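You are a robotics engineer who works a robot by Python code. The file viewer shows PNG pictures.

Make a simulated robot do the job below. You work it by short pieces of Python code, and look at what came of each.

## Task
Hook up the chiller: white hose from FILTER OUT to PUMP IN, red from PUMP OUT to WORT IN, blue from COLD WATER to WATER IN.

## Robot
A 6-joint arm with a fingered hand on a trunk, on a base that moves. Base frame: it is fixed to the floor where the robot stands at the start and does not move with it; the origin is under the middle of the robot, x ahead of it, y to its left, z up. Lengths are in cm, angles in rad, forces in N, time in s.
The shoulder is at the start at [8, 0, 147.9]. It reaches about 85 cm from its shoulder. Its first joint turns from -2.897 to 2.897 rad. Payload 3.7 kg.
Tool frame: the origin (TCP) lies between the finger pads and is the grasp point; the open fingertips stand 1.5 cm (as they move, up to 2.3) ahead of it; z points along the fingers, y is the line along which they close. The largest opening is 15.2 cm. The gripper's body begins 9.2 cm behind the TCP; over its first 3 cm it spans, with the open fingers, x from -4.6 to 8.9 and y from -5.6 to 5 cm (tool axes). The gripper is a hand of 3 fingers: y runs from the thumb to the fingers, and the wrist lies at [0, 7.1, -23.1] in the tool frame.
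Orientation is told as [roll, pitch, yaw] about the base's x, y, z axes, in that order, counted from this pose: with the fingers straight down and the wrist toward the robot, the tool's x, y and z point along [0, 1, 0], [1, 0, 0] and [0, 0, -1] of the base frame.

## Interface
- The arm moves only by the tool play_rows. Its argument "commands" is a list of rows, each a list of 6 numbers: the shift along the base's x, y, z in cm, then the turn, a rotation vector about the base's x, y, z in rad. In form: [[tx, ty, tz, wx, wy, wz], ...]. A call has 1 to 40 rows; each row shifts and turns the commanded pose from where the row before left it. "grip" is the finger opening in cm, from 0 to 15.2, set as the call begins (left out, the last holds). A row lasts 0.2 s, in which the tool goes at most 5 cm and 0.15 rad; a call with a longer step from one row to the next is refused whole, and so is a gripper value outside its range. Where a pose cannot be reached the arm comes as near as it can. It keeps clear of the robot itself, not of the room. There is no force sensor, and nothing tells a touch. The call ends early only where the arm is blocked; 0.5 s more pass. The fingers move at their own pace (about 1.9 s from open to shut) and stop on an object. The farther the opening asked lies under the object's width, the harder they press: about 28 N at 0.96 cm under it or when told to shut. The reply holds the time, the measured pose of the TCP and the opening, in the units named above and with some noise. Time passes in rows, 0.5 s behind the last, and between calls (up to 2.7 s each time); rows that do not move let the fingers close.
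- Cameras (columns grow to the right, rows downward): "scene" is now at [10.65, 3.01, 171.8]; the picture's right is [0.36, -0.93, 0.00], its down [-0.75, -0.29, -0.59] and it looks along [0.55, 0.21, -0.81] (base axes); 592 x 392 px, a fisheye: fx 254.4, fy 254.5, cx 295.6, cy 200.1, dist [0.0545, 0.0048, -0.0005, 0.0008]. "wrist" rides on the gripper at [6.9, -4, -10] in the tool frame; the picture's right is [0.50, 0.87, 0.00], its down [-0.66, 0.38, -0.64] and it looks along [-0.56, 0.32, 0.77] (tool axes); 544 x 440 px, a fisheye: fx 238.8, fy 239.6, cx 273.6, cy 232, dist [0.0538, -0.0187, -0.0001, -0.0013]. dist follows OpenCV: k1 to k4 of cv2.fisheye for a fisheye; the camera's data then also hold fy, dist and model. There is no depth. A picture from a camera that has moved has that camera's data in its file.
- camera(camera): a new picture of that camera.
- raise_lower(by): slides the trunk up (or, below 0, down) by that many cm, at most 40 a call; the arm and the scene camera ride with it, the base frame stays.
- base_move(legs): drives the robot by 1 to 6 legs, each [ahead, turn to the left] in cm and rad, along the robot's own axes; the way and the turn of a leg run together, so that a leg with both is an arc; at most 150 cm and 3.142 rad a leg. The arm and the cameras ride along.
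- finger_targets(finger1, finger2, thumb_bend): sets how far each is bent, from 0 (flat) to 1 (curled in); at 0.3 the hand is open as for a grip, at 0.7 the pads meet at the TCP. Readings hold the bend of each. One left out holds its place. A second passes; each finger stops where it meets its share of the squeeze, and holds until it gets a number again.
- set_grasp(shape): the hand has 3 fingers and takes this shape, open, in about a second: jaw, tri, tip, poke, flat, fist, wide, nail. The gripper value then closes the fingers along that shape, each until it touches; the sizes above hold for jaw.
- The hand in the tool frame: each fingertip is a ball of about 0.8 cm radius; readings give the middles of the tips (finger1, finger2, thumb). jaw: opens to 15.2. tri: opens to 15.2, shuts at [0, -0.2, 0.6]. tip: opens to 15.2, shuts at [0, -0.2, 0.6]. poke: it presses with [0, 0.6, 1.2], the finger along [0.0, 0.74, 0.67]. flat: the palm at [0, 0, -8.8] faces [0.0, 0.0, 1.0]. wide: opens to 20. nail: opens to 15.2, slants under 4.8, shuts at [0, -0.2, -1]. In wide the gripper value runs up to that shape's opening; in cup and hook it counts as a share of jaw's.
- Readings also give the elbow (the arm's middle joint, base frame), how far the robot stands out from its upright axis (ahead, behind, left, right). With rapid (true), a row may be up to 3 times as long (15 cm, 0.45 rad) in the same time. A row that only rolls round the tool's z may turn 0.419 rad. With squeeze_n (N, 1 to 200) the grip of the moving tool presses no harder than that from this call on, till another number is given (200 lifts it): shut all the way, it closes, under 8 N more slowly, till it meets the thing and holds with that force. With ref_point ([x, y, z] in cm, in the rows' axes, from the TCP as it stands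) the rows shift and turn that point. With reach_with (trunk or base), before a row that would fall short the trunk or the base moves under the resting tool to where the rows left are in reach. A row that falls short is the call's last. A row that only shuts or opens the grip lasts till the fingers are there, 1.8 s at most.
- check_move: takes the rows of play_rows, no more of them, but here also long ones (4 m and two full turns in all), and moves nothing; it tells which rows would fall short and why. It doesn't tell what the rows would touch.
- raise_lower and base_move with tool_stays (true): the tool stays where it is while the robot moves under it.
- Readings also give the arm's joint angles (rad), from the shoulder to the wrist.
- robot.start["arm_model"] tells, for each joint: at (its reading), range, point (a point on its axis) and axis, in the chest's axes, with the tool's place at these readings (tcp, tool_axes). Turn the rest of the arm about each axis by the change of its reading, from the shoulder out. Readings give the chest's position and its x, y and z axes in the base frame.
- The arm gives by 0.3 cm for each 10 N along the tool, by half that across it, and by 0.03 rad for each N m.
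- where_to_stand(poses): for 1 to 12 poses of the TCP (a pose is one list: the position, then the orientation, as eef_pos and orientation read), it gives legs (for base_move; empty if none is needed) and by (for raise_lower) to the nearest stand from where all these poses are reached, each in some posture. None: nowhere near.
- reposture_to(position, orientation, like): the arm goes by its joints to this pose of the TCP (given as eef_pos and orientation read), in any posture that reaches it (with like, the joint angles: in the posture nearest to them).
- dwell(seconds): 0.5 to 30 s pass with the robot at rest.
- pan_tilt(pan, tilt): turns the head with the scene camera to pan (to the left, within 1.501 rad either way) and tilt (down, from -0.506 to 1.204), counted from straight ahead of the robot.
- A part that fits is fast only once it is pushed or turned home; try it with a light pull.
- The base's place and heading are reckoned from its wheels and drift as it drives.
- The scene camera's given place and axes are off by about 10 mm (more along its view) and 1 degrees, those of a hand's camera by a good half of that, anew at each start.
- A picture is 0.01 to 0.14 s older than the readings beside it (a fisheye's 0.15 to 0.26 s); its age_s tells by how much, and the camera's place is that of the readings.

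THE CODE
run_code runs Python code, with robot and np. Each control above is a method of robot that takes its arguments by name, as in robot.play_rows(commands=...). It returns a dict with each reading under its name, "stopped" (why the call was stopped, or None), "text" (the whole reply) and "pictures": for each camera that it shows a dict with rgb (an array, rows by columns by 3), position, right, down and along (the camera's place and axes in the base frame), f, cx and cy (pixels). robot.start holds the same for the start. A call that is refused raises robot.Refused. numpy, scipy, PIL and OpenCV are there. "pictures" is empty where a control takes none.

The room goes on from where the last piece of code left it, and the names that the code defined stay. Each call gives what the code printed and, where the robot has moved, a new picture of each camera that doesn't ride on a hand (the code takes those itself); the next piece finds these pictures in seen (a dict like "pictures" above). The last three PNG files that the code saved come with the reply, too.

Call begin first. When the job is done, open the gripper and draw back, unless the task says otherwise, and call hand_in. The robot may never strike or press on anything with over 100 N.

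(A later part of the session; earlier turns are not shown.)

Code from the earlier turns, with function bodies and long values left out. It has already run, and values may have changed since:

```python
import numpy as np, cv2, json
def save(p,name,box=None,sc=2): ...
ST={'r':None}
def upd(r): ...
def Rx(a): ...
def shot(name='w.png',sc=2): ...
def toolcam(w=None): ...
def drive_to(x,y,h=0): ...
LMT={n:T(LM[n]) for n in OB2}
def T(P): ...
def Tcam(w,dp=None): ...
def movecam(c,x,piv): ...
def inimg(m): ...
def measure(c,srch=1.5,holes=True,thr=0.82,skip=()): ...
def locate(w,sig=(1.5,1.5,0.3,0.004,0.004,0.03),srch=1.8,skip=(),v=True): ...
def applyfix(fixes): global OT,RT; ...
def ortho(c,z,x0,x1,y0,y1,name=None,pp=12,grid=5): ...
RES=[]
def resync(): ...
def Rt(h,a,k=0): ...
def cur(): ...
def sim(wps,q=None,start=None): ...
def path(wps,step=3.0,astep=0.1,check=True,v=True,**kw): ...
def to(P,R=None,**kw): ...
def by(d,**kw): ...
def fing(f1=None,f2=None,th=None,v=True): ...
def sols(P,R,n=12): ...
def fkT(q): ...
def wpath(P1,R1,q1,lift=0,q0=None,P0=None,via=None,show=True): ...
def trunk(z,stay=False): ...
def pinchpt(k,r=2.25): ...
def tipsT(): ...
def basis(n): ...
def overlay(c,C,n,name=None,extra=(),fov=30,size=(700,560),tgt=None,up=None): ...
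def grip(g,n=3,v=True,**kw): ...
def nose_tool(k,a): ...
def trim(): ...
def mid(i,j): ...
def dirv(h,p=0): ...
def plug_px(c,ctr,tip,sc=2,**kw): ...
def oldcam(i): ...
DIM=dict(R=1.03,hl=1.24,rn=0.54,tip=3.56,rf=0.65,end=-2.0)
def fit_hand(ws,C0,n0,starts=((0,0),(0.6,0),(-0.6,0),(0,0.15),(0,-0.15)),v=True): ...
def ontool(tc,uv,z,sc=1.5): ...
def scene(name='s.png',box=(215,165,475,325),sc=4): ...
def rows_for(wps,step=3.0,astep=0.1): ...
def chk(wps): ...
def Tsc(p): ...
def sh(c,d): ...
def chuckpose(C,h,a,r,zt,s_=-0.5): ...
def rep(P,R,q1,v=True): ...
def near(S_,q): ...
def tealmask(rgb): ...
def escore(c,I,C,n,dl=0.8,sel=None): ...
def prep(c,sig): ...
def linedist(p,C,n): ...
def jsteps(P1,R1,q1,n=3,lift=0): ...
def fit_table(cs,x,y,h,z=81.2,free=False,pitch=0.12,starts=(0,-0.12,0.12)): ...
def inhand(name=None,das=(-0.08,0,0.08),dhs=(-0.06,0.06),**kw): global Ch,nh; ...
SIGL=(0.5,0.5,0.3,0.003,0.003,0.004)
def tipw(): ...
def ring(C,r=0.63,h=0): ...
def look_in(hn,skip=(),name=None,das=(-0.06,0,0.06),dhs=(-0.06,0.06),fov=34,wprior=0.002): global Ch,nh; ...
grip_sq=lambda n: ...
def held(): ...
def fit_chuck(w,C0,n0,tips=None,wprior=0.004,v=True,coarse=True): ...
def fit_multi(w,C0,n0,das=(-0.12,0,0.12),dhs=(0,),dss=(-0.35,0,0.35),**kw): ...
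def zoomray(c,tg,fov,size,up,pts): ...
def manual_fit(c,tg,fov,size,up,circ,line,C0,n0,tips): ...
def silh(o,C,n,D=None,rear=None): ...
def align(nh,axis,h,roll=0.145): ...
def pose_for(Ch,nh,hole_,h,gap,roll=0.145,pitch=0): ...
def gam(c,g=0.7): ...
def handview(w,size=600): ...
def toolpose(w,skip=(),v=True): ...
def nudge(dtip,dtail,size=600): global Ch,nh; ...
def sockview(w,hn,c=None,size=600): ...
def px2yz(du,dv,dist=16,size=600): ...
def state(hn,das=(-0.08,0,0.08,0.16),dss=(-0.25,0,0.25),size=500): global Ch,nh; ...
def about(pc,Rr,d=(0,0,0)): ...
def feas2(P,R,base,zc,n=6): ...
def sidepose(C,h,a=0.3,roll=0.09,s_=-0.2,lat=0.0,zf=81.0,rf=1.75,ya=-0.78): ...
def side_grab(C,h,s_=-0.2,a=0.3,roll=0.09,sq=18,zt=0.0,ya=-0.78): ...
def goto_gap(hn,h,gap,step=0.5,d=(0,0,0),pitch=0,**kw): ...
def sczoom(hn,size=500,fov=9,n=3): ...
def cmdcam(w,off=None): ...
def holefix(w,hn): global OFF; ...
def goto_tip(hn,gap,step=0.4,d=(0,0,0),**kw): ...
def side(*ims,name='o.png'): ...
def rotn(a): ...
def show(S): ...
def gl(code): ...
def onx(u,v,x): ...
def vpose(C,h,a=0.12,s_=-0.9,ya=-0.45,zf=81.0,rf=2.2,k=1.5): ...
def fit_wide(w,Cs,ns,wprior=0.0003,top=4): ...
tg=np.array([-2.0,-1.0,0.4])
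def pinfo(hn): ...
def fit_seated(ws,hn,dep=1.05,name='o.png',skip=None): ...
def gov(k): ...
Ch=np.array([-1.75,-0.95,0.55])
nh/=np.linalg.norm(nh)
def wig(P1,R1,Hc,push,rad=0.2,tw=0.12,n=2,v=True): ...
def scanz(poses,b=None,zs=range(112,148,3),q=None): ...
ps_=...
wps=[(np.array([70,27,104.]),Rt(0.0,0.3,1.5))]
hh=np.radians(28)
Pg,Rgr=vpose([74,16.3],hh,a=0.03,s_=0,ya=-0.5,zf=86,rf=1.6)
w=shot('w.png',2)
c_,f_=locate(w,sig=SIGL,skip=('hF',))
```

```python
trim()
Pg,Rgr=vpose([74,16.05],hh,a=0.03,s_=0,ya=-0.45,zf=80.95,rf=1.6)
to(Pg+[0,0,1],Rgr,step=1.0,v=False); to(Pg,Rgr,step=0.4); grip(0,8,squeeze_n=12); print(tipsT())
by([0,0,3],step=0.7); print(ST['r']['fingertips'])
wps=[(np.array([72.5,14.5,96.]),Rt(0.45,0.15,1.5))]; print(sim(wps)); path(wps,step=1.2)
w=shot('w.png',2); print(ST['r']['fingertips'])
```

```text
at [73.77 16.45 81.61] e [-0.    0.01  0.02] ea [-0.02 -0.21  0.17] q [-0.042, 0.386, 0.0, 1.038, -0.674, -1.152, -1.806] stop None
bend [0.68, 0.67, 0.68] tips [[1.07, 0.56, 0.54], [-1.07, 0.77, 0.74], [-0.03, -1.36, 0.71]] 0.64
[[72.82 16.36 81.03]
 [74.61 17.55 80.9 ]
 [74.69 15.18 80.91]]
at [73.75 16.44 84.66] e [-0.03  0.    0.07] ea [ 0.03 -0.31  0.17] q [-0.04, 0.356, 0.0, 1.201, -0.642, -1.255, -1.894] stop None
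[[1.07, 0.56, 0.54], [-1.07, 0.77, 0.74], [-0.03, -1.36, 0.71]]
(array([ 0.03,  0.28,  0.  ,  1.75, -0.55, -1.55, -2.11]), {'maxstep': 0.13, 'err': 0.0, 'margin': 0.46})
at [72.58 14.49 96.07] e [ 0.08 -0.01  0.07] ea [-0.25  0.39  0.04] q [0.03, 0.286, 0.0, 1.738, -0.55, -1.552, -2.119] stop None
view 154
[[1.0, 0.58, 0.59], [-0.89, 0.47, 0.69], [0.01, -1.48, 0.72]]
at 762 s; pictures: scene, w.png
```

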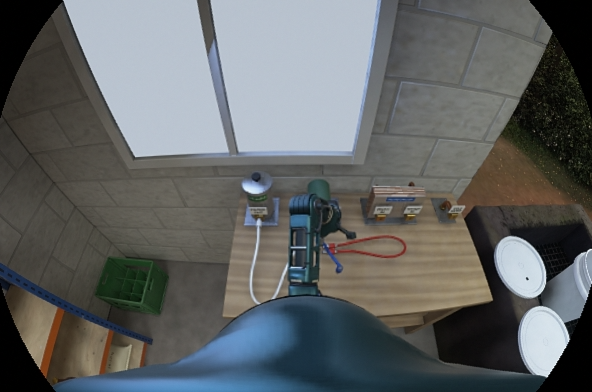

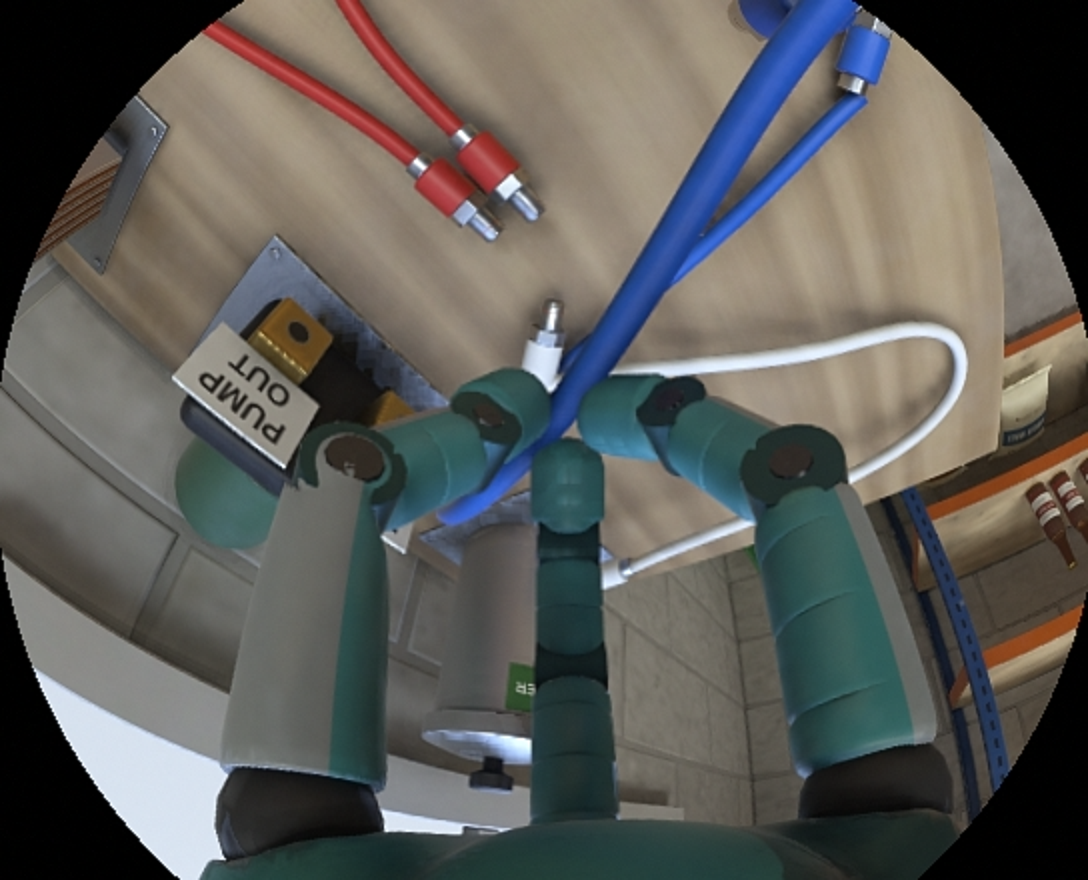

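```python
wps=[(np.array([70,8,101.]),Rt(0.15,0.2,1.5)),(np.array([67,-2,100.]),Rt(-0.4,0.25,1.5)),(np.array([63,-14,96.]),Rt(-1.0,0.25,1.5)),(np.array([62,-22,89.]),Rt(-1.25,0.2,1.5)),(np.array([63,-23,82.5]),Rt(-1.3,0.1,1.5))]
scanz(wps,zs=range(130,150,4))
print(sim(wps))
```

```text
130   --   |   --   |   --   | q4 1.04 q6 -1.94 q7 -1.2 |   --  
134 q4 2.05 q6 -1.97 q7 -2.2 |   --   |   --   | q4 0.91 q6 -1.83 q7 -1.1 |   --  
138 q4 1.99 q6 -1.87 q7 -2.2 | q4 1.88 q6 -1.94 q7 -1.9 | q4 1.48 q6 -1.96 q7 -1.4 | q4 0.71 q6 -1.70 q7 -1.0 |   --  
142 q4 1.92 q6 -1.75 q7 -2.1 | q4 1.81 q6 -1.84 q7 -1.8 | q4 1.38 q6 -1.87 q7 -1.3 |   --   |   --  
146 q4 1.83 q6 -1.64 q7 -2.0 | q4 1.71 q6 -1.74 q7 -1.7 | q4 1.25 q6 -1.77 q7 -1.2 |   --   |   --  
(array([ 0.78,  0.87,  0.  ,  0.24, -0.64, -1.36, -0.79]), {'maxstep': 0.49, 'err': 5.53, 'margin': 0.14})
at 762 s; pictures: none, as the robot has not moved
```

```python
path(wps[:2],step=1.5,astep=0.07); print(ST['r']['fingertips']); w=shot('w2.png',1.5)
path(wps[2:3],step=1.5,astep=0.07); print(ST['r']['fingertips']); w=shot('w.png',1.5)
ps=scene('s.png',box=(215,180,495,320),sc=4)
```

```text
at [66.97 -2.07 99.97] e [-0.03 -0.07 -0.03] ea [ 0.12  0.14 -0.02] q [0.37, 0.339, 0.0, 1.803, -0.737, -1.838, -1.758] stop None
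[[0.82, 0.39, 0.41], [-0.65, 0.26, 0.56], [-0.11, -1.4, 0.82]]
view 155
at [ 63.01 -14.02  95.92] e [ 0.01 -0.02 -0.08] ea [0.27 0.11 0.32] q [0.611, 0.496, 0.0, 1.379, -0.768, -1.866, -1.33] stop None
[[0.82, 0.39, 0.41], [-0.65, 0.26, 0.56], [-0.11, -1.4, 0.82]]
view 156
at 771 s; pictures: scene, w2.png, w.png, s.png
```

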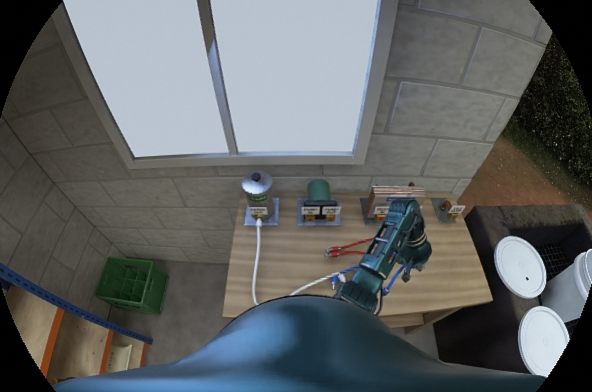

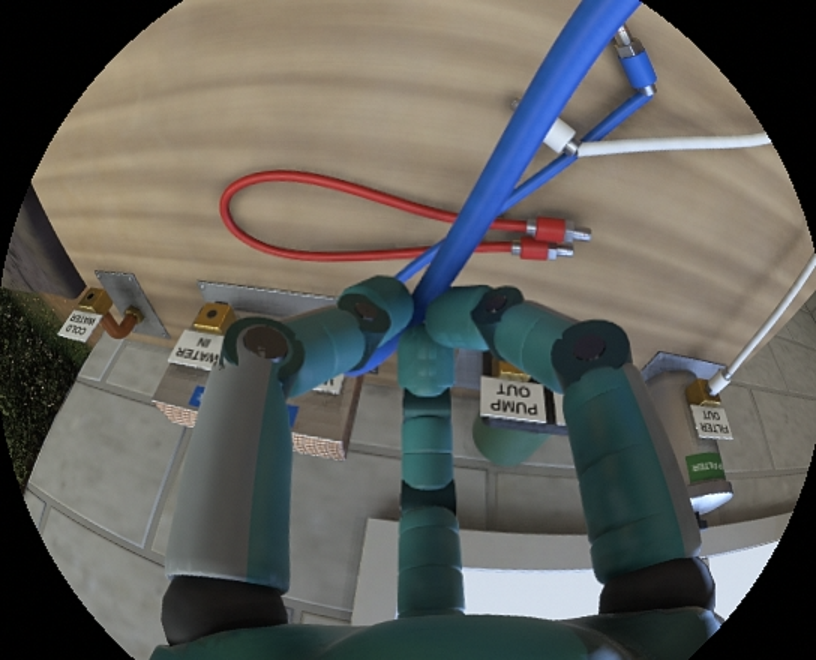

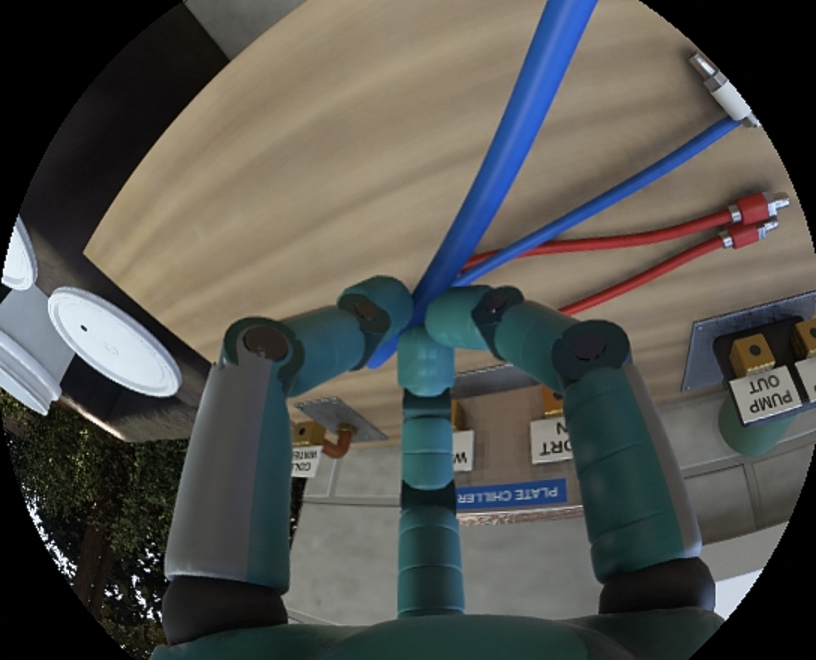

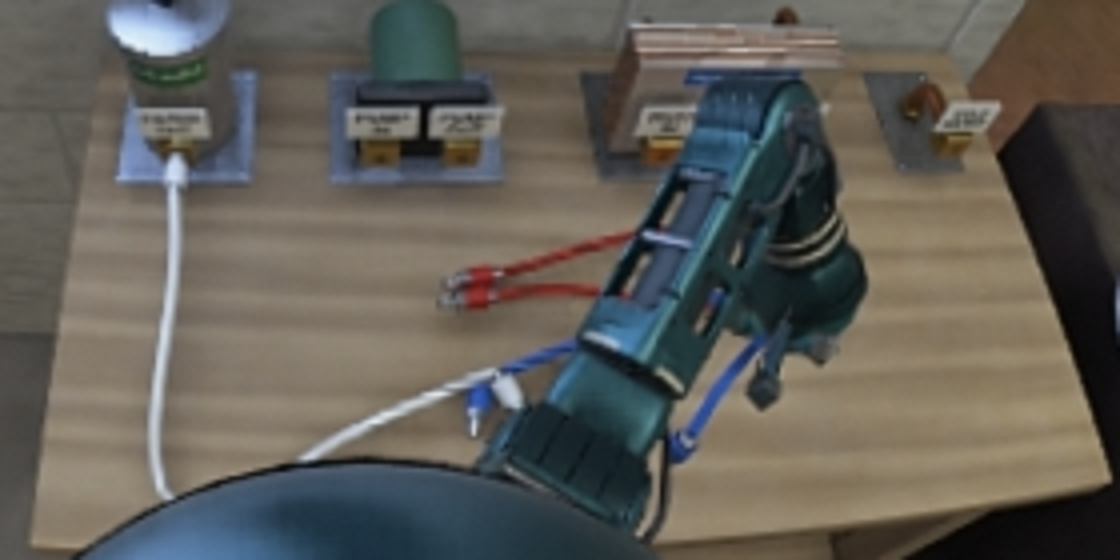

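```python
path([(np.array([62,-16,92.]),Rt(-1.0,0.25,1.5))],step=1.2,astep=0.07)
trunk(133,stay=True)
wps=[(np.array([61,-24,88.]),Rt(-1.15,0.25,1.5))]; print(sim(wps)); path(wps,step=1.0,astep=0.07)
print(ST['r']['fingertips']); w=shot('w.png',1.5)
ps=scene('s.png',box=(215,180,495,320),sc=4)
```

```text
at [ 62.2  -16.08  92.2 ] e [ 0.2  -0.08  0.2 ] ea [ 0.24 -0.05  0.32] q [0.66, 0.499, 0.0, 1.222, -0.742, -1.719, -1.258] stop None
chest [15.04, 24.31, 133.2] None [ 62.03 -16.16  92.19]
(array([ 0.78,  0.72,  0.  ,  1.01, -0.74, -1.74, -1.23]), {'maxstep': 0.15, 'err': 0.0, 'margin': 0.1})
at [ 61.02 -24.16  87.97] e [ 0.02 -0.16 -0.03] ea [ 0.27 -0.19 -0.02] q [0.789, 0.724, 0.0, 0.997, -0.738, -1.735, -1.234] stop None
[[0.67, 0.4, 0.45], [-0.49, 0.3, 0.58], [-0.11, -1.4, 0.82]]
view 157
at 778 s; pictures: scene, w.png, s.png
```

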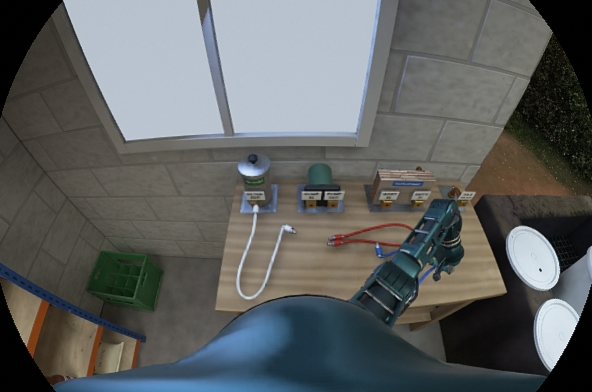

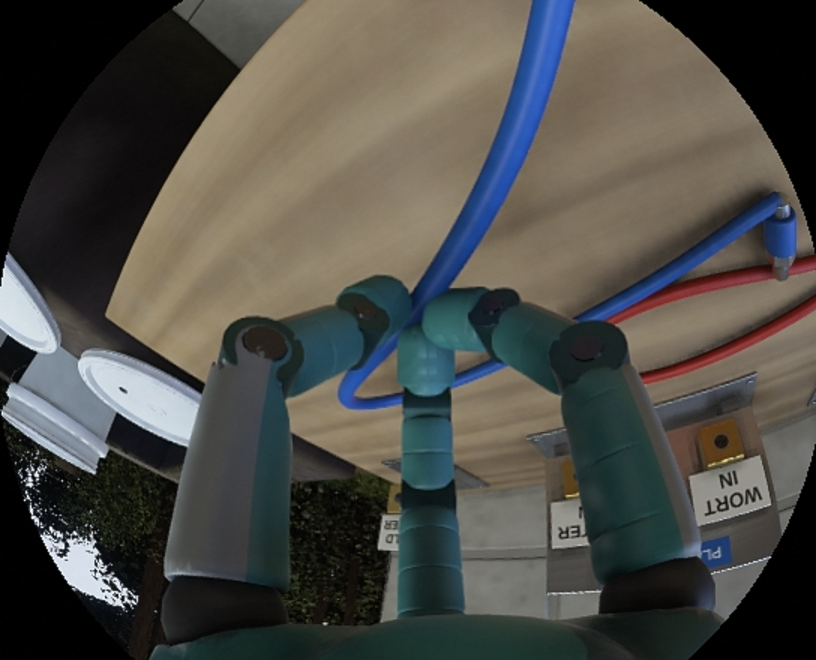

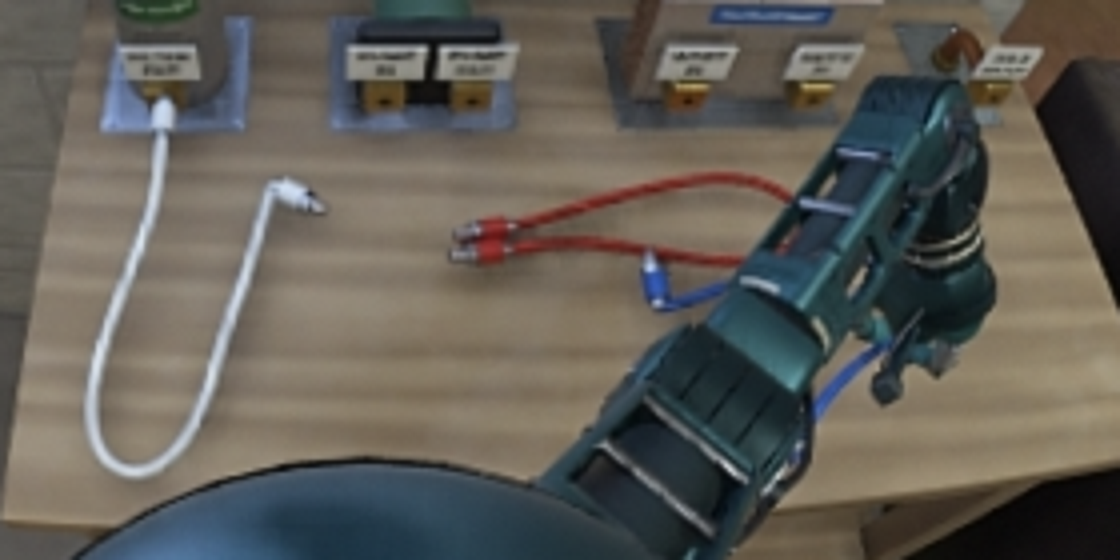

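```python
trunk(128,stay=True)
wps=[(np.array([60.5,-24,85.]),Rt(-1.35,0.25,1.5)),(np.array([60.5,-24,82.]),Rt(-1.35,0.15,1.5))]; print(sim(wps)); path(wps,step=0.8,astep=0.06)
grip(4.5,6); by([0,0,5],step=1.5); w=shot('w.png',1.5)
trunk(138)
```

```text
chest [15.13, 24.46, 128.01] None [ 61.03 -24.13  88.01]
(array([ 0.81,  0.89,  0.  ,  0.64, -0.67, -1.78, -1.03]), {'maxstep': 0.19, 'err': 0.0, 'margin': 0.12})
at [ 60.48 -24.26  82.06] e [-0.02 -0.26  0.06] ea [ 0.   -0.    0.15] q [0.81, 0.908, 0.0, 0.614, -0.672, -1.768, -1.025] stop None
bend [0.58, 0.58, 0.58] tips [[2.69, 1.55, 0.54], [-2.81, 1.58, 0.64], [0.0, -3.1, 0.67]] 4.56
at [ 60.5  -23.99  87.03] e [0.   0.01 0.03] ea [0.11 0.03 0.15] q [0.808, 0.88, 0.0, 0.862, -0.712, -1.939, -1.171] stop None
view 158
chest [15.01, 24.43, 137.68] None [ 60.52 -24.13  96.99]
at 789 s; pictures: scene, w.png
```

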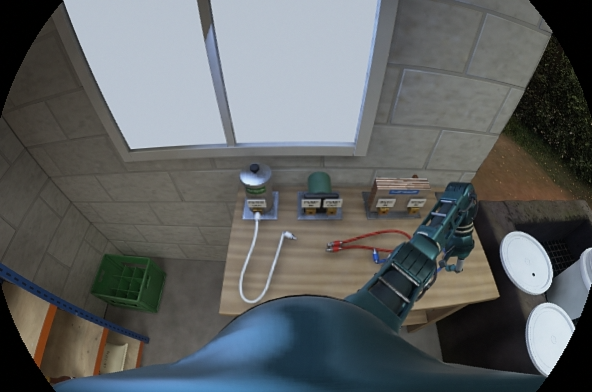

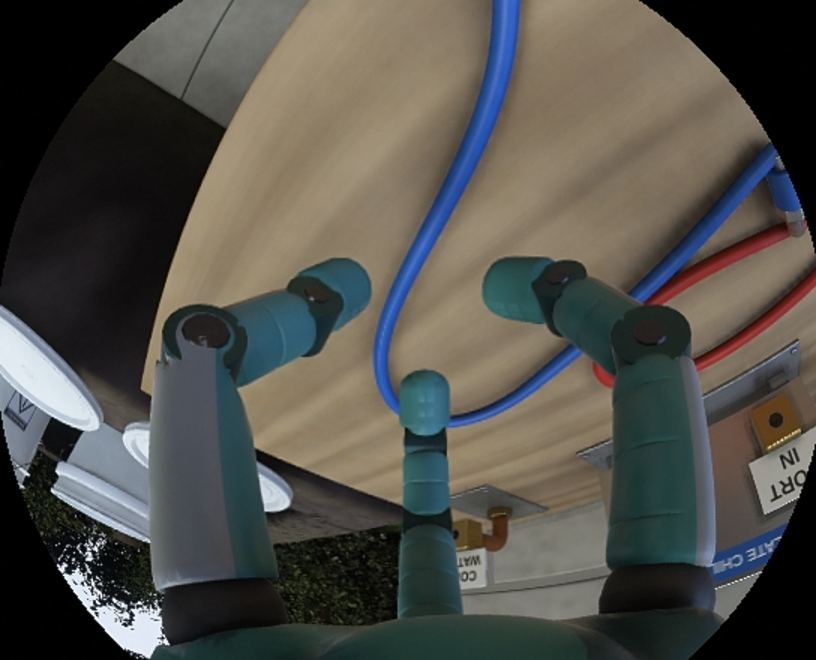

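```python
wps=[(np.array([66,-2,95.]),Rt(-0.5,0.3,1.5)),(np.array([73,20,89.]),Rt(0.0,0.2,1.5))]; print(sim(wps)); path(wps); grip(8,4)
w=shot('w.png',2); c_,f_=locate(w,sig=SIGL,srch=1.0,skip=('hF',))
ortho(c_,81.2,62,88,10,42,'o.png',pp=26,grid=2)
```

```text
(array([-0.16,  0.34,  0.  ,  1.56, -0.74, -1.77, -1.53]), {'maxstep': 0.14, 'err': 0.0, 'margin': 0.03})
at [72.99 19.91 89.53] e [-0.01 -0.09  0.53] ea [-0.06  0.06  0.27] q [-0.159, 0.337, 0.0, 1.571, -0.74, -1.777, -1.545] stop None
bend [0.49, 0.49, 0.49] tips [[4.12, 2.4, 0.57], [-4.15, 2.42, 0.6], [0.02, -4.82, 0.64]] 7.94
view 159
locate n 8 rms 0.31 shift [-0.06  0.    0.04] deg [-0.01 -0.   -0.12]
at 795 s; pictures: scene, w.png, o.png
```

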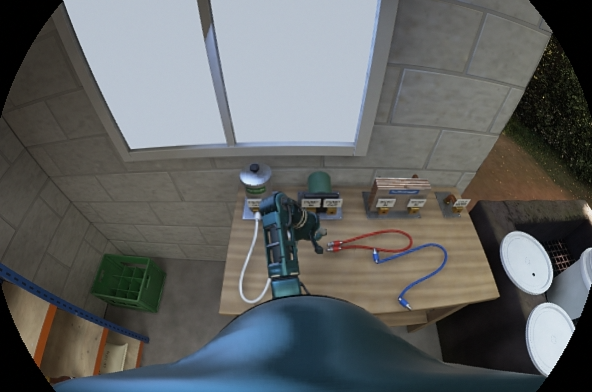

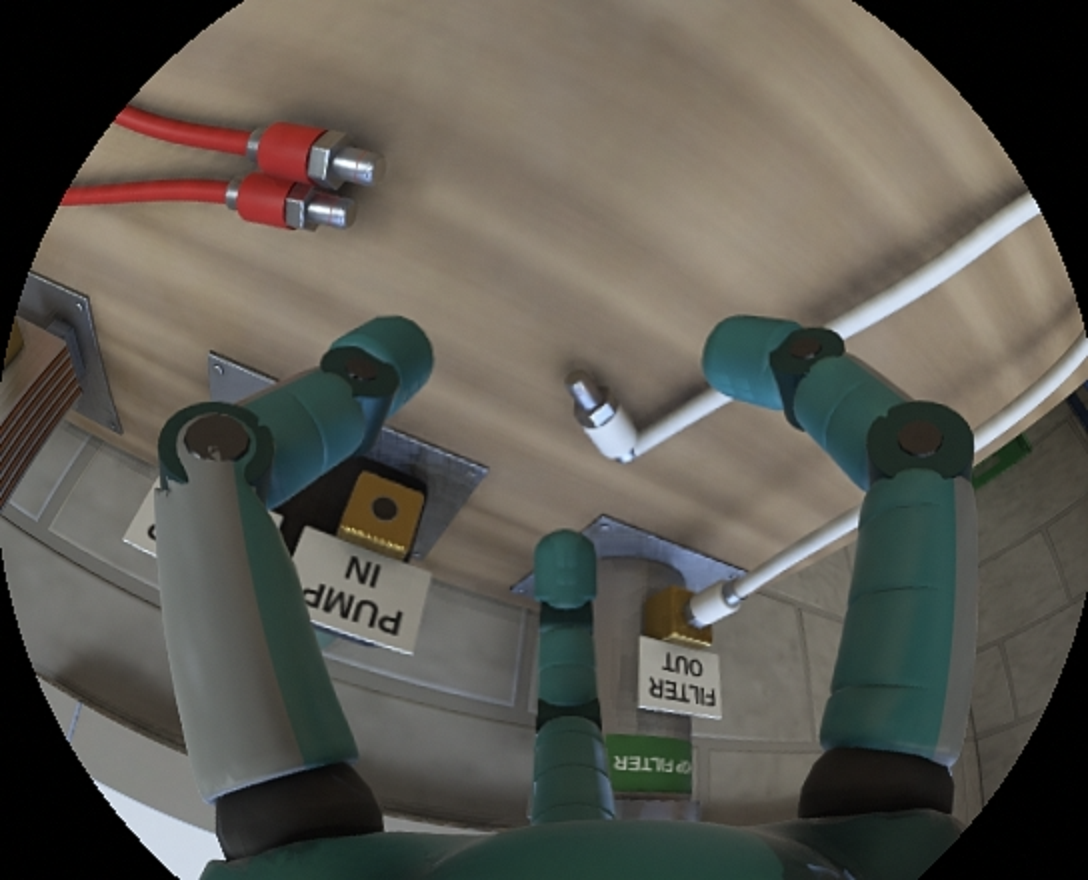

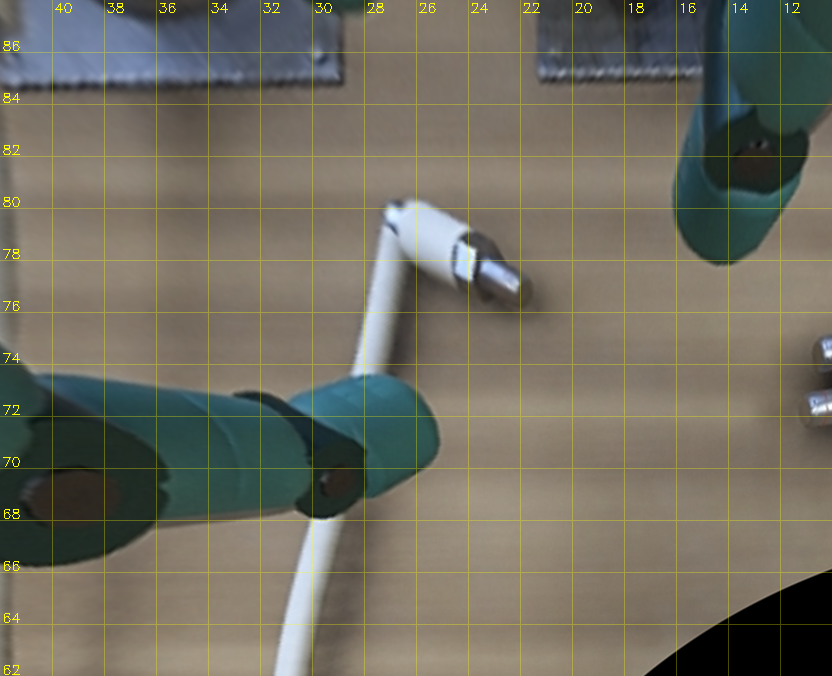

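```python
Cw,nw_,hw=plug_px(c_,(610,432),(578,380),free=False)
tail=Cw-2.0*dirv(hw); print(tail)
grip(0,8,squeeze_n=5)
Rp=Rt(0,0.2,1.5)
def clus(xy,z=81.25,R=Rp): return np.array([xy[0],xy[1],z])-R@np.array([0,0,0.6]),R
angs=np.radians(np.linspace(np.degrees(hw)-36,-36,9))
wps=[clus(tail+4.7*dirv(a_)) for a_ in angs]
scanz([wps[0],wps[-1]],zs=range(128,140,3))
```

```text
plug [78.67 25.17 81.2 ] h -121.4 pitch 6.9 score 0.359
[79.71 26.87 81.2 ]
bend [0.7, 0.7, 0.7] tips [[0.78, 0.39, 0.63], [-0.64, 0.37, 0.76], [-0.06, -0.64, 0.63]] 0.0
128 q4 1.47 q6 -1.85 q7 -1.5 | q4 0.98 q6 -1.65 q7 -1.4
131 q4 1.38 q6 -1.78 q7 -1.4 | q4 0.85 q6 -1.56 q7 -1.3
134 q4 1.27 q6 -1.70 q7 -1.3 | q4 0.66 q6 -1.45 q7 -1.2
137 q4 1.15 q6 -1.61 q7 -1.2 |   --
at 799 s; pictures: scene
```

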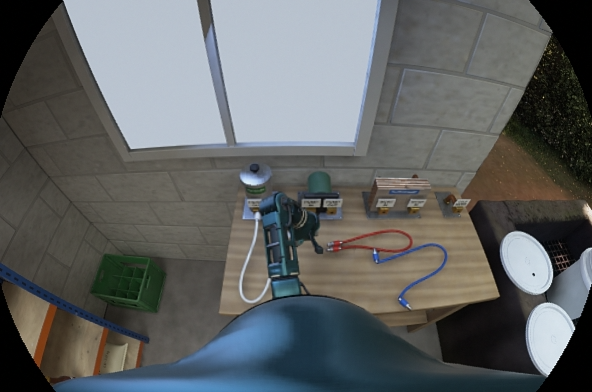

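```python
to(wps[0][0]+[0,0,10],Rp); trunk(131); 
to(wps[0][0]+[0,0,2.5],Rp); trim()
to(wps[0][0],Rp,step=0.7); print(tipsT())
path(wps[1:6],step=0.6); w=shot('w2.png',1.5)
path(wps[6:],step=0.6); w=shot('w.png',1.5)
```

```text
at [75.31 25.17 92.27] e [0.06 0.1  0.43] ea [-0.06  0.06  0.27] q [-0.264, 0.454, 0.0, 1.489, -0.763, -1.869, -1.496] stop None
chest [15.11, 24.46, 130.98] None [75.29 24.97 85.55]
at [75.3  24.89 84.67] e [ 0.05 -0.18  0.33] ea [0.06 0.   0.27] q [-0.262, 0.449, 0.0, 1.47, -0.756, -1.85, -1.477] stop None
at [75.27 25.01 82.13] e [ 0.03 -0.06  0.29] ea [ 0.06 -0.06  0.09] q [-0.265, 0.435, 0.0, 1.395, -0.742, -1.785, -1.412] stop None
[[74.64 25.4  81.36]
 [76.05 25.39 81.51]
 [75.46 24.38 81.52]]
at [80.3  22.22 82.09] e [ 0.01 -0.    0.25] ea [-0.    0.06  0.09] q [-0.18, 0.579, 0.0, 1.136, -0.723, -1.646, -1.398] stop None
view 160
at [83.36 24.12 82.17] e [-0.03  0.01  0.33] ea [ 0.   -0.06  0.09] q [-0.204, 0.723, 0.0, 0.867, -0.721, -1.567, -1.297] stop None
view 161
at 810 s; pictures: scene, w2.png, w.png
```

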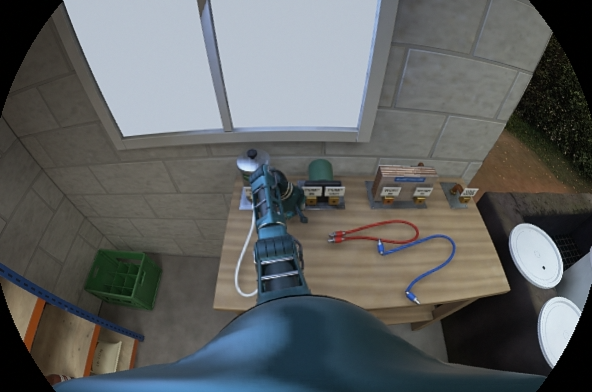

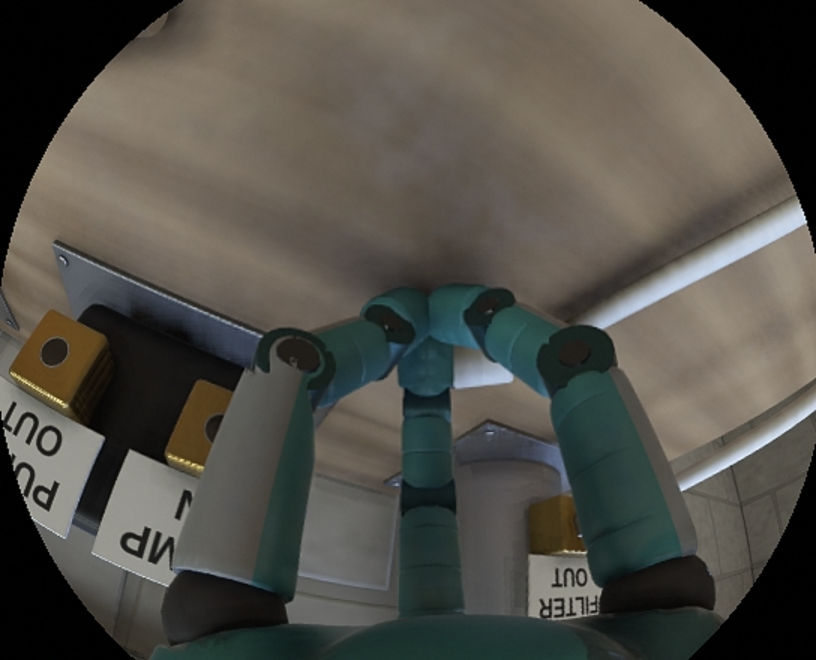

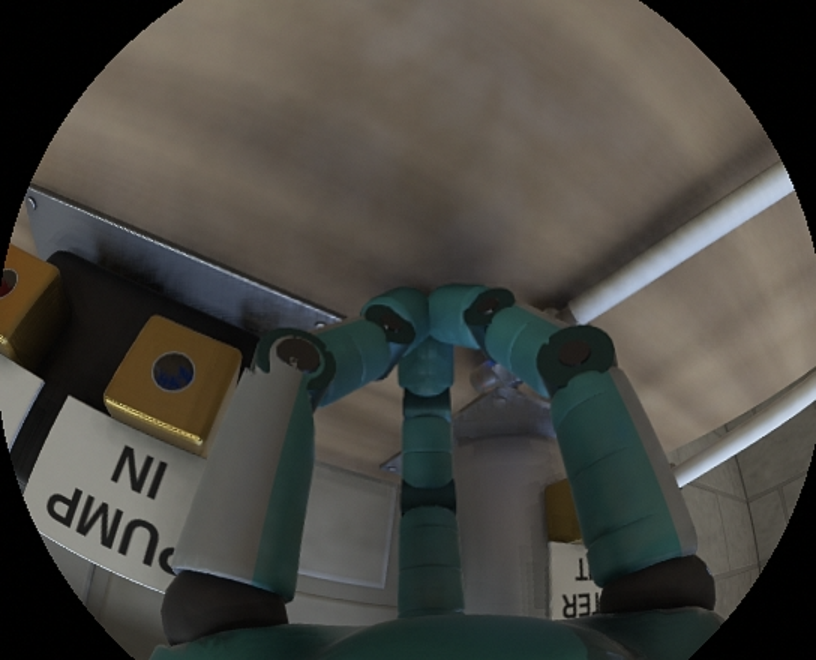

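```python
by([-0.8,-0.5,0],step=0.6,v=False); by([-1.5,0.5,4.5],step=1.2,v=False)
to([78.5,27,87],Rt(-0.1,0.15,1.5)); grip(5.5,4)
w=shot('w.png',2); c_,f_=locate(w,sig=SIGL,srch=1.0,skip=('hF',))
ortho(c_,81.2,70,90,18,38,'o.png',pp=30,grid=2)
```

```text
at [78.53 26.73 87.29] e [ 0.03 -0.27  0.29] ea [-0.16  0.13 -0.02] q [-0.279, 0.642, 0.0, 1.222, -0.752, -1.929, -1.382] stop None
bend [0.55, 0.55, 0.55] tips [[3.2, 1.75, 0.67], [-3.13, 1.79, 0.55], [-0.02, -3.61, 0.56]] 5.44
view 162
locate n 9 rms 0.42 shift [-0.   -0.05  0.08] deg [ 0.01 -0.03 -0.15]
at 816 s; pictures: scene, w.png, o.png
```

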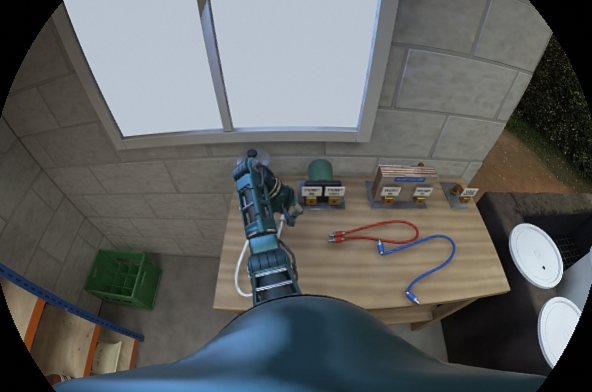

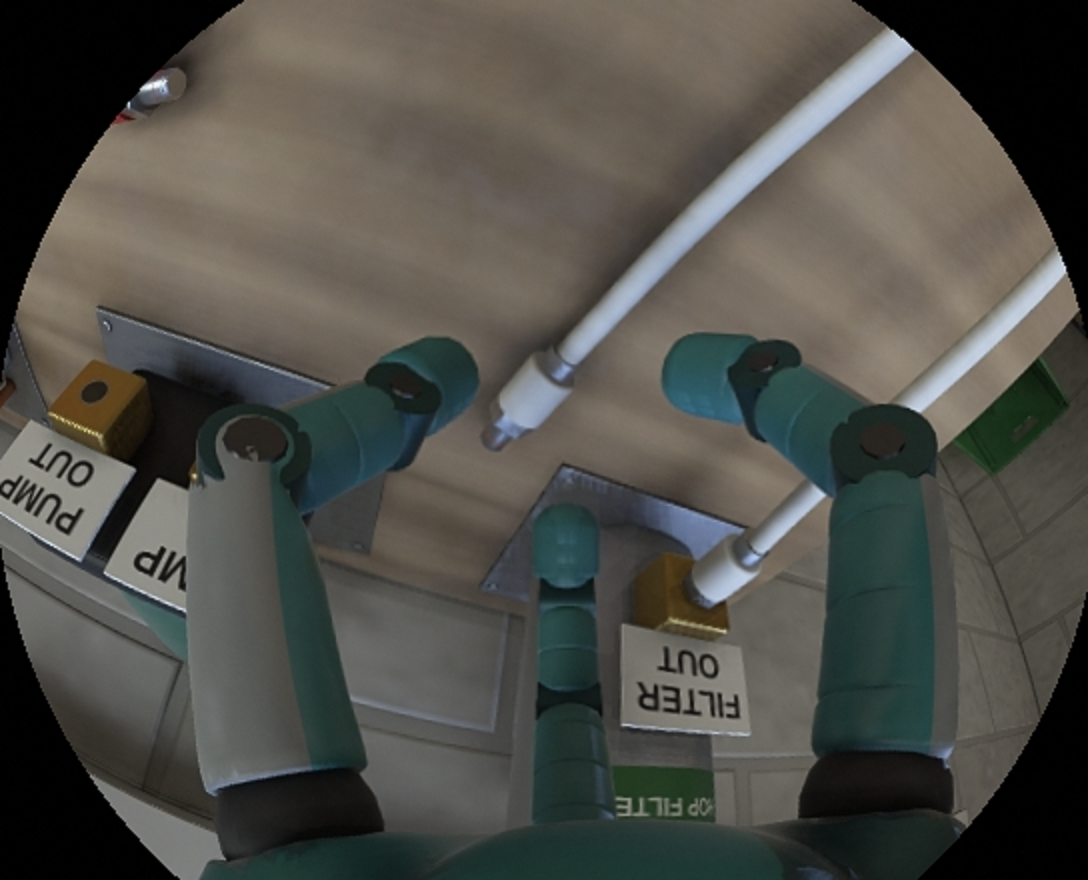

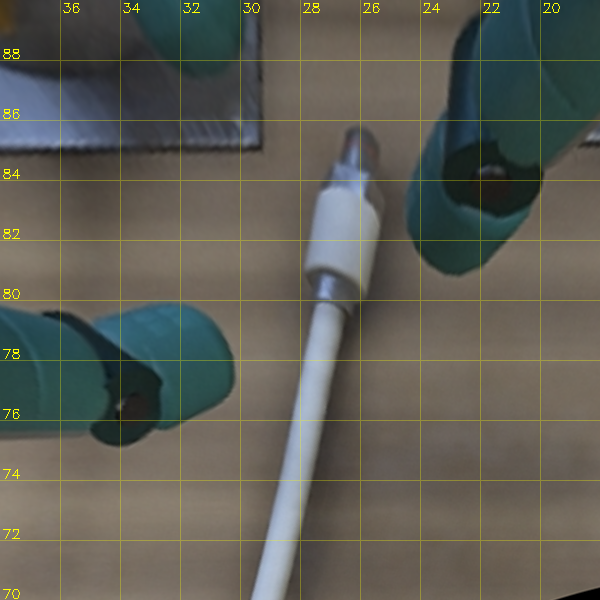

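```python
Cp,npl,hp=plug_px(c_,(533,390),(490,442),free=False)
def pick(Cp,npl,hp,s_=-0.75,a=0.12,sq=16,zf=80.9,dh=0.07,ya=-0.5,op=4.2,fix=None,k=1.5):
    global Ch,nh
    Cp=np.array(Cp)-(0 if fix is None else fix)
    kw=dict(a=a,s_=s_,ya=ya,k=k)
    Pg,Rg_=vpose(Cp,hp+dh,zf=83.5,**kw); to(Pg,Rg_,step=1.5,v=False); grip(op,3,v=False)
    Pg,Rg_=vpose(Cp,hp+dh,zf=81.6,**kw); to(Pg,Rg_,step=0.8,v=False); RES[:]=RES[-2:]; trim()
    Pg,Rg_=vpose(Cp,hp+dh,zf=zf,**kw); to(Pg,Rg_,step=0.3); print(tipsT())
    grip(0,8,squeeze_n=sq)
    Ch=Rg_.T@(Cp-T(ST['p'])); nh=Rg_.T@npl; print('expected',Ch,nh)
def refit(name='o.png',wide=True,size=600,wp=0.001,top=2):
    global Ch,nh
    w=shot(None); r=upd(robot.dwell(seconds=0.5)); print('tips',r['fingertips'])
    Ch,nh=fit_wide(w,[Ch,Ch+[-0.3,0.1,0.3],Ch+[0.3,-0.1,-0.3]]+([Ch+[-0.4,-0.3,-0.3],Ch+[0,-0.45,-0.4]] if wide else []),[nh,nh+[0,0,-0.12],nh+[0,0,0.12]]+([nh+[0,-0.15,0]] if wide else []),wprior=wp,top=top)
    im=overlay(gam(toolcam(w)),Ch,nh,name,fov=34,size=(size,size),tgt=tg); return w,im
pick(Cp,npl,hp,fix=f_[0][:3]*[1,1,0])
by([0,0,1.5],step=0.5)
w,im=refit(); save(w,'w.png',sc=2)
```

```text
plug [81.66 26.6  81.2 ] h -12.5 pitch 6.9 score 0.323
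at [80.73 27.21 81.76] e [-0.19 -0.06  0.04] ea [-0.03  0.18  0.24] q [-0.269, 0.787, 0.0, 0.738, -0.684, -1.714, -1.147] stop None
[[78.51 29.02 80.89]
 [83.47 28.23 81.37]
 [80.4  24.38 81.16]]
bend [0.71, 0.7, 0.63] tips [[0.61, 0.42, 0.38], [-1.0, 0.58, 0.3], [-0.08, -2.05, 0.49]] 2.03
expected [-0.85 -0.32  0.66] [-1.   -0.07 -0.  ]
at [80.75 27.22 83.31] e [-0.17 -0.05  0.09] ea [-0.05  0.06  0.24] q [-0.269, 0.771, 0.0, 0.822, -0.691, -1.768, -1.19] stop None
view 163
tips [[0.61, 0.42, 0.38], [-1.0, 0.58, 0.3], [-0.08, -2.05, 0.49]]
score 0.338 C [-1.34 -0.84  0.94] n [-0.976, -0.212, -0.054] a_eff -3.2 tip [-4.81 -1.59  0.74] d [1.06 1.48 1.53] s [-2.14 -0.59 -0.95]
score 0.328 C [-1.14 -0.83  0.88] n [-0.986, -0.156, 0.062] a_eff 3.6 tip [-4.65 -1.39  1.1 ] d [1.03 1.48 1.41] s [-1.95 -0.39 -0.88]
at 824 s; pictures: scene, o.png, w.png
```

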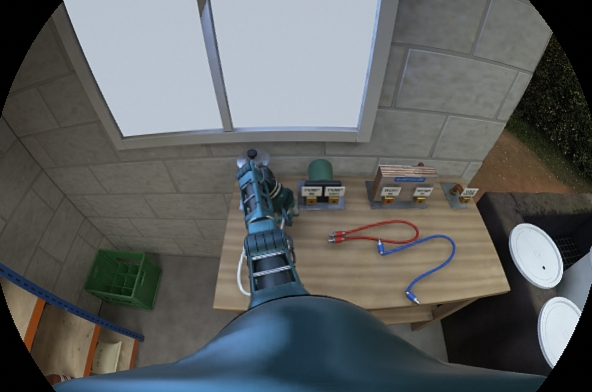

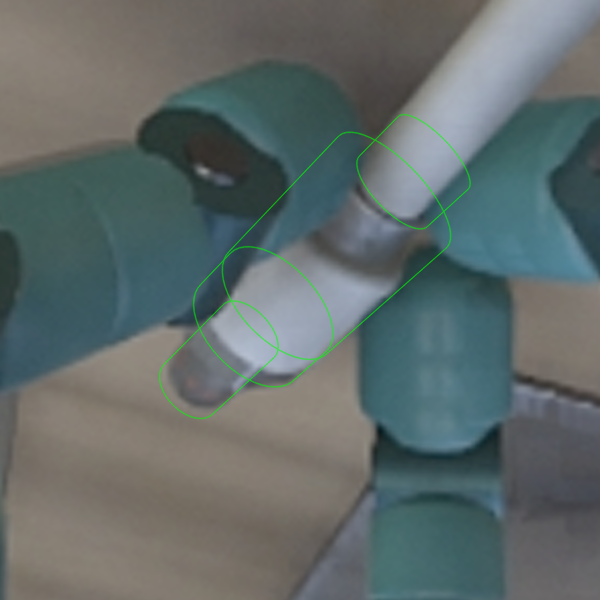

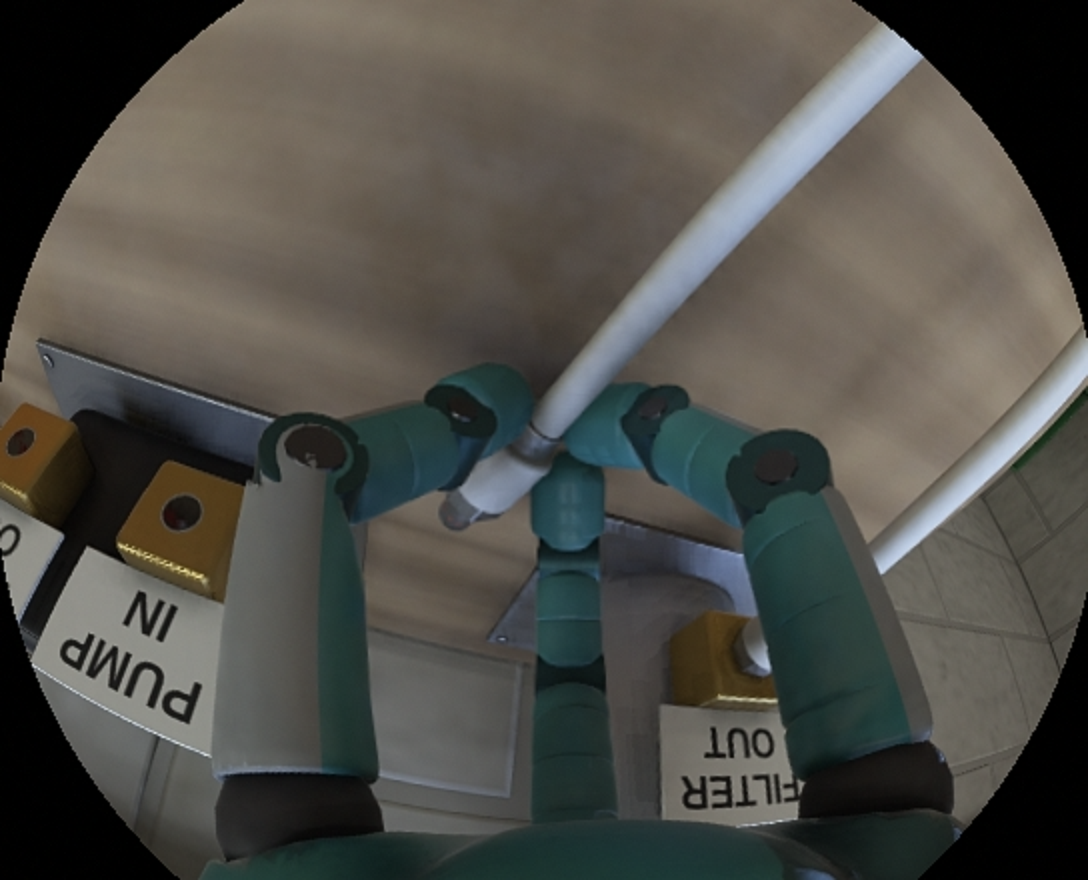

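```python
Ch,nh=fit_wide(w,[(-2.0,-0.8,0.9),(-1.6,-0.95,0.5),(-1.3,-1.05,0.2),(-2.3,-0.7,1.2)],[(-0.95,-0.25,0.2),(-0.95,-0.2,0.35),(-0.97,-0.25,0.05)],wprior=0.0003,top=5)
overlay(gam(toolcam(w)),Ch,nh,'o.png',fov=26,size=(700,700),tgt=tg)
```

```text
score 0.367 C [-1.72 -1.    0.81] n [-0.987, -0.125, 0.1] a_eff 5.8 tip [-5.23 -1.45  1.16] d [1.13 1.53 1.26] s [-2.52 -0.96 -1.52]
score 0.366 C [-1.82 -0.94  0.9 ] n [-0.986, -0.137, 0.099] a_eff 5.8 tip [-5.33 -1.43  1.25] d [1.05 1.48 1.36] s [-2.63 -1.07 -1.6 ]
score 0.366 C [-1.77 -0.98  0.87] n [-0.987, -0.127, 0.094] a_eff 5.4 tip [-5.29 -1.43  1.21] d [1.11 1.52 1.3 ] s [-2.58 -1.02 -1.57]
score 0.365 C [-1.81 -0.95  0.89] n [-0.986, -0.136, 0.1] a_eff 5.8 tip [-5.32 -1.44  1.25] d [1.06 1.49 1.35] s [-2.63 -1.07 -1.6 ]
score 0.360 C [-2.64 -0.66  1.58] n [-0.979, -0.164, 0.118] a_eff 6.8 tip [-6.13 -1.25  2.  ] d [0.96 1.42 1.97] s [-3.5  -1.96 -2.41]
at 824 s; pictures: o.png
```

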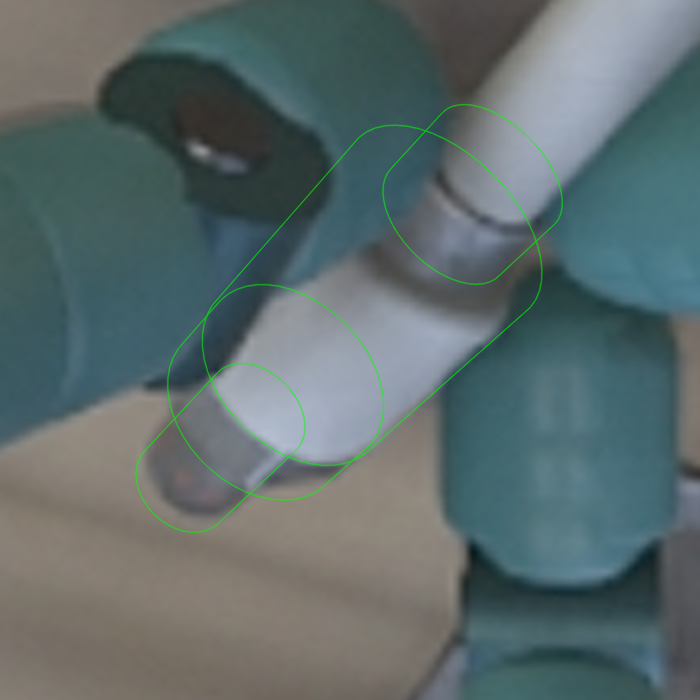

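```python
print(DIM)
Ch=np.array([-1.7,-0.98,0.75]); nh=np.array([-0.96,-0.15,0.22]); nh/=np.linalg.norm(nh); ROLL=-0.15
P1,R1=pose_for(Ch,nh,LMT['hPI'],0.01,4.0,roll=ROLL)
p,R=cur(); wps=[(p+[-2.5,-1,2.3],R),(P1,R1)]; print(P1,sim(wps))
path(wps,step=0.8,astep=0.05)
w,im=refit(); save(w,'w.png',sc=2)
```

```text
{'R': 1.03, 'hl': 1.24, 'rn': 0.54, 'tip': 3.56, 'rf': 0.635, 'end': -2.0}
[76.21 17.31 85.75] (array([-0.15,  0.39,  0.  ,  1.56, -0.84, -1.66, -1.73]), {'maxstep': 0.17, 'err': 0.0, 'margin': 0.09})
at [76.17 17.2  85.7 ] e [-0.04 -0.11 -0.05] ea [ 0.24 -0.33  0.1 ] q [-0.143, 0.387, 0.0, 1.56, -0.841, -1.653, -1.726] stop None
view 164
tips [[0.49, 0.29, 0.5], [-0.53, 0.26, 0.03], [-0.08, -2.05, 0.49]]
score 0.419 C [-2.21 -1.1   1.34] n [-0.956, -0.283, 0.075] a_eff 4.5 tip [-5.61 -2.11  1.6 ] d [0.84 1.42 1.67] s [-3.04 -2.09 -1.83]
score 0.417 C [-2.21 -1.08  1.34] n [-0.956, -0.285, 0.068] a_eff 4.1 tip [-5.62 -2.1   1.59] d [0.84 1.42 1.71] s [-3.03 -2.08 -1.82]
at 829 s; pictures: scene, o.png, w.png
```

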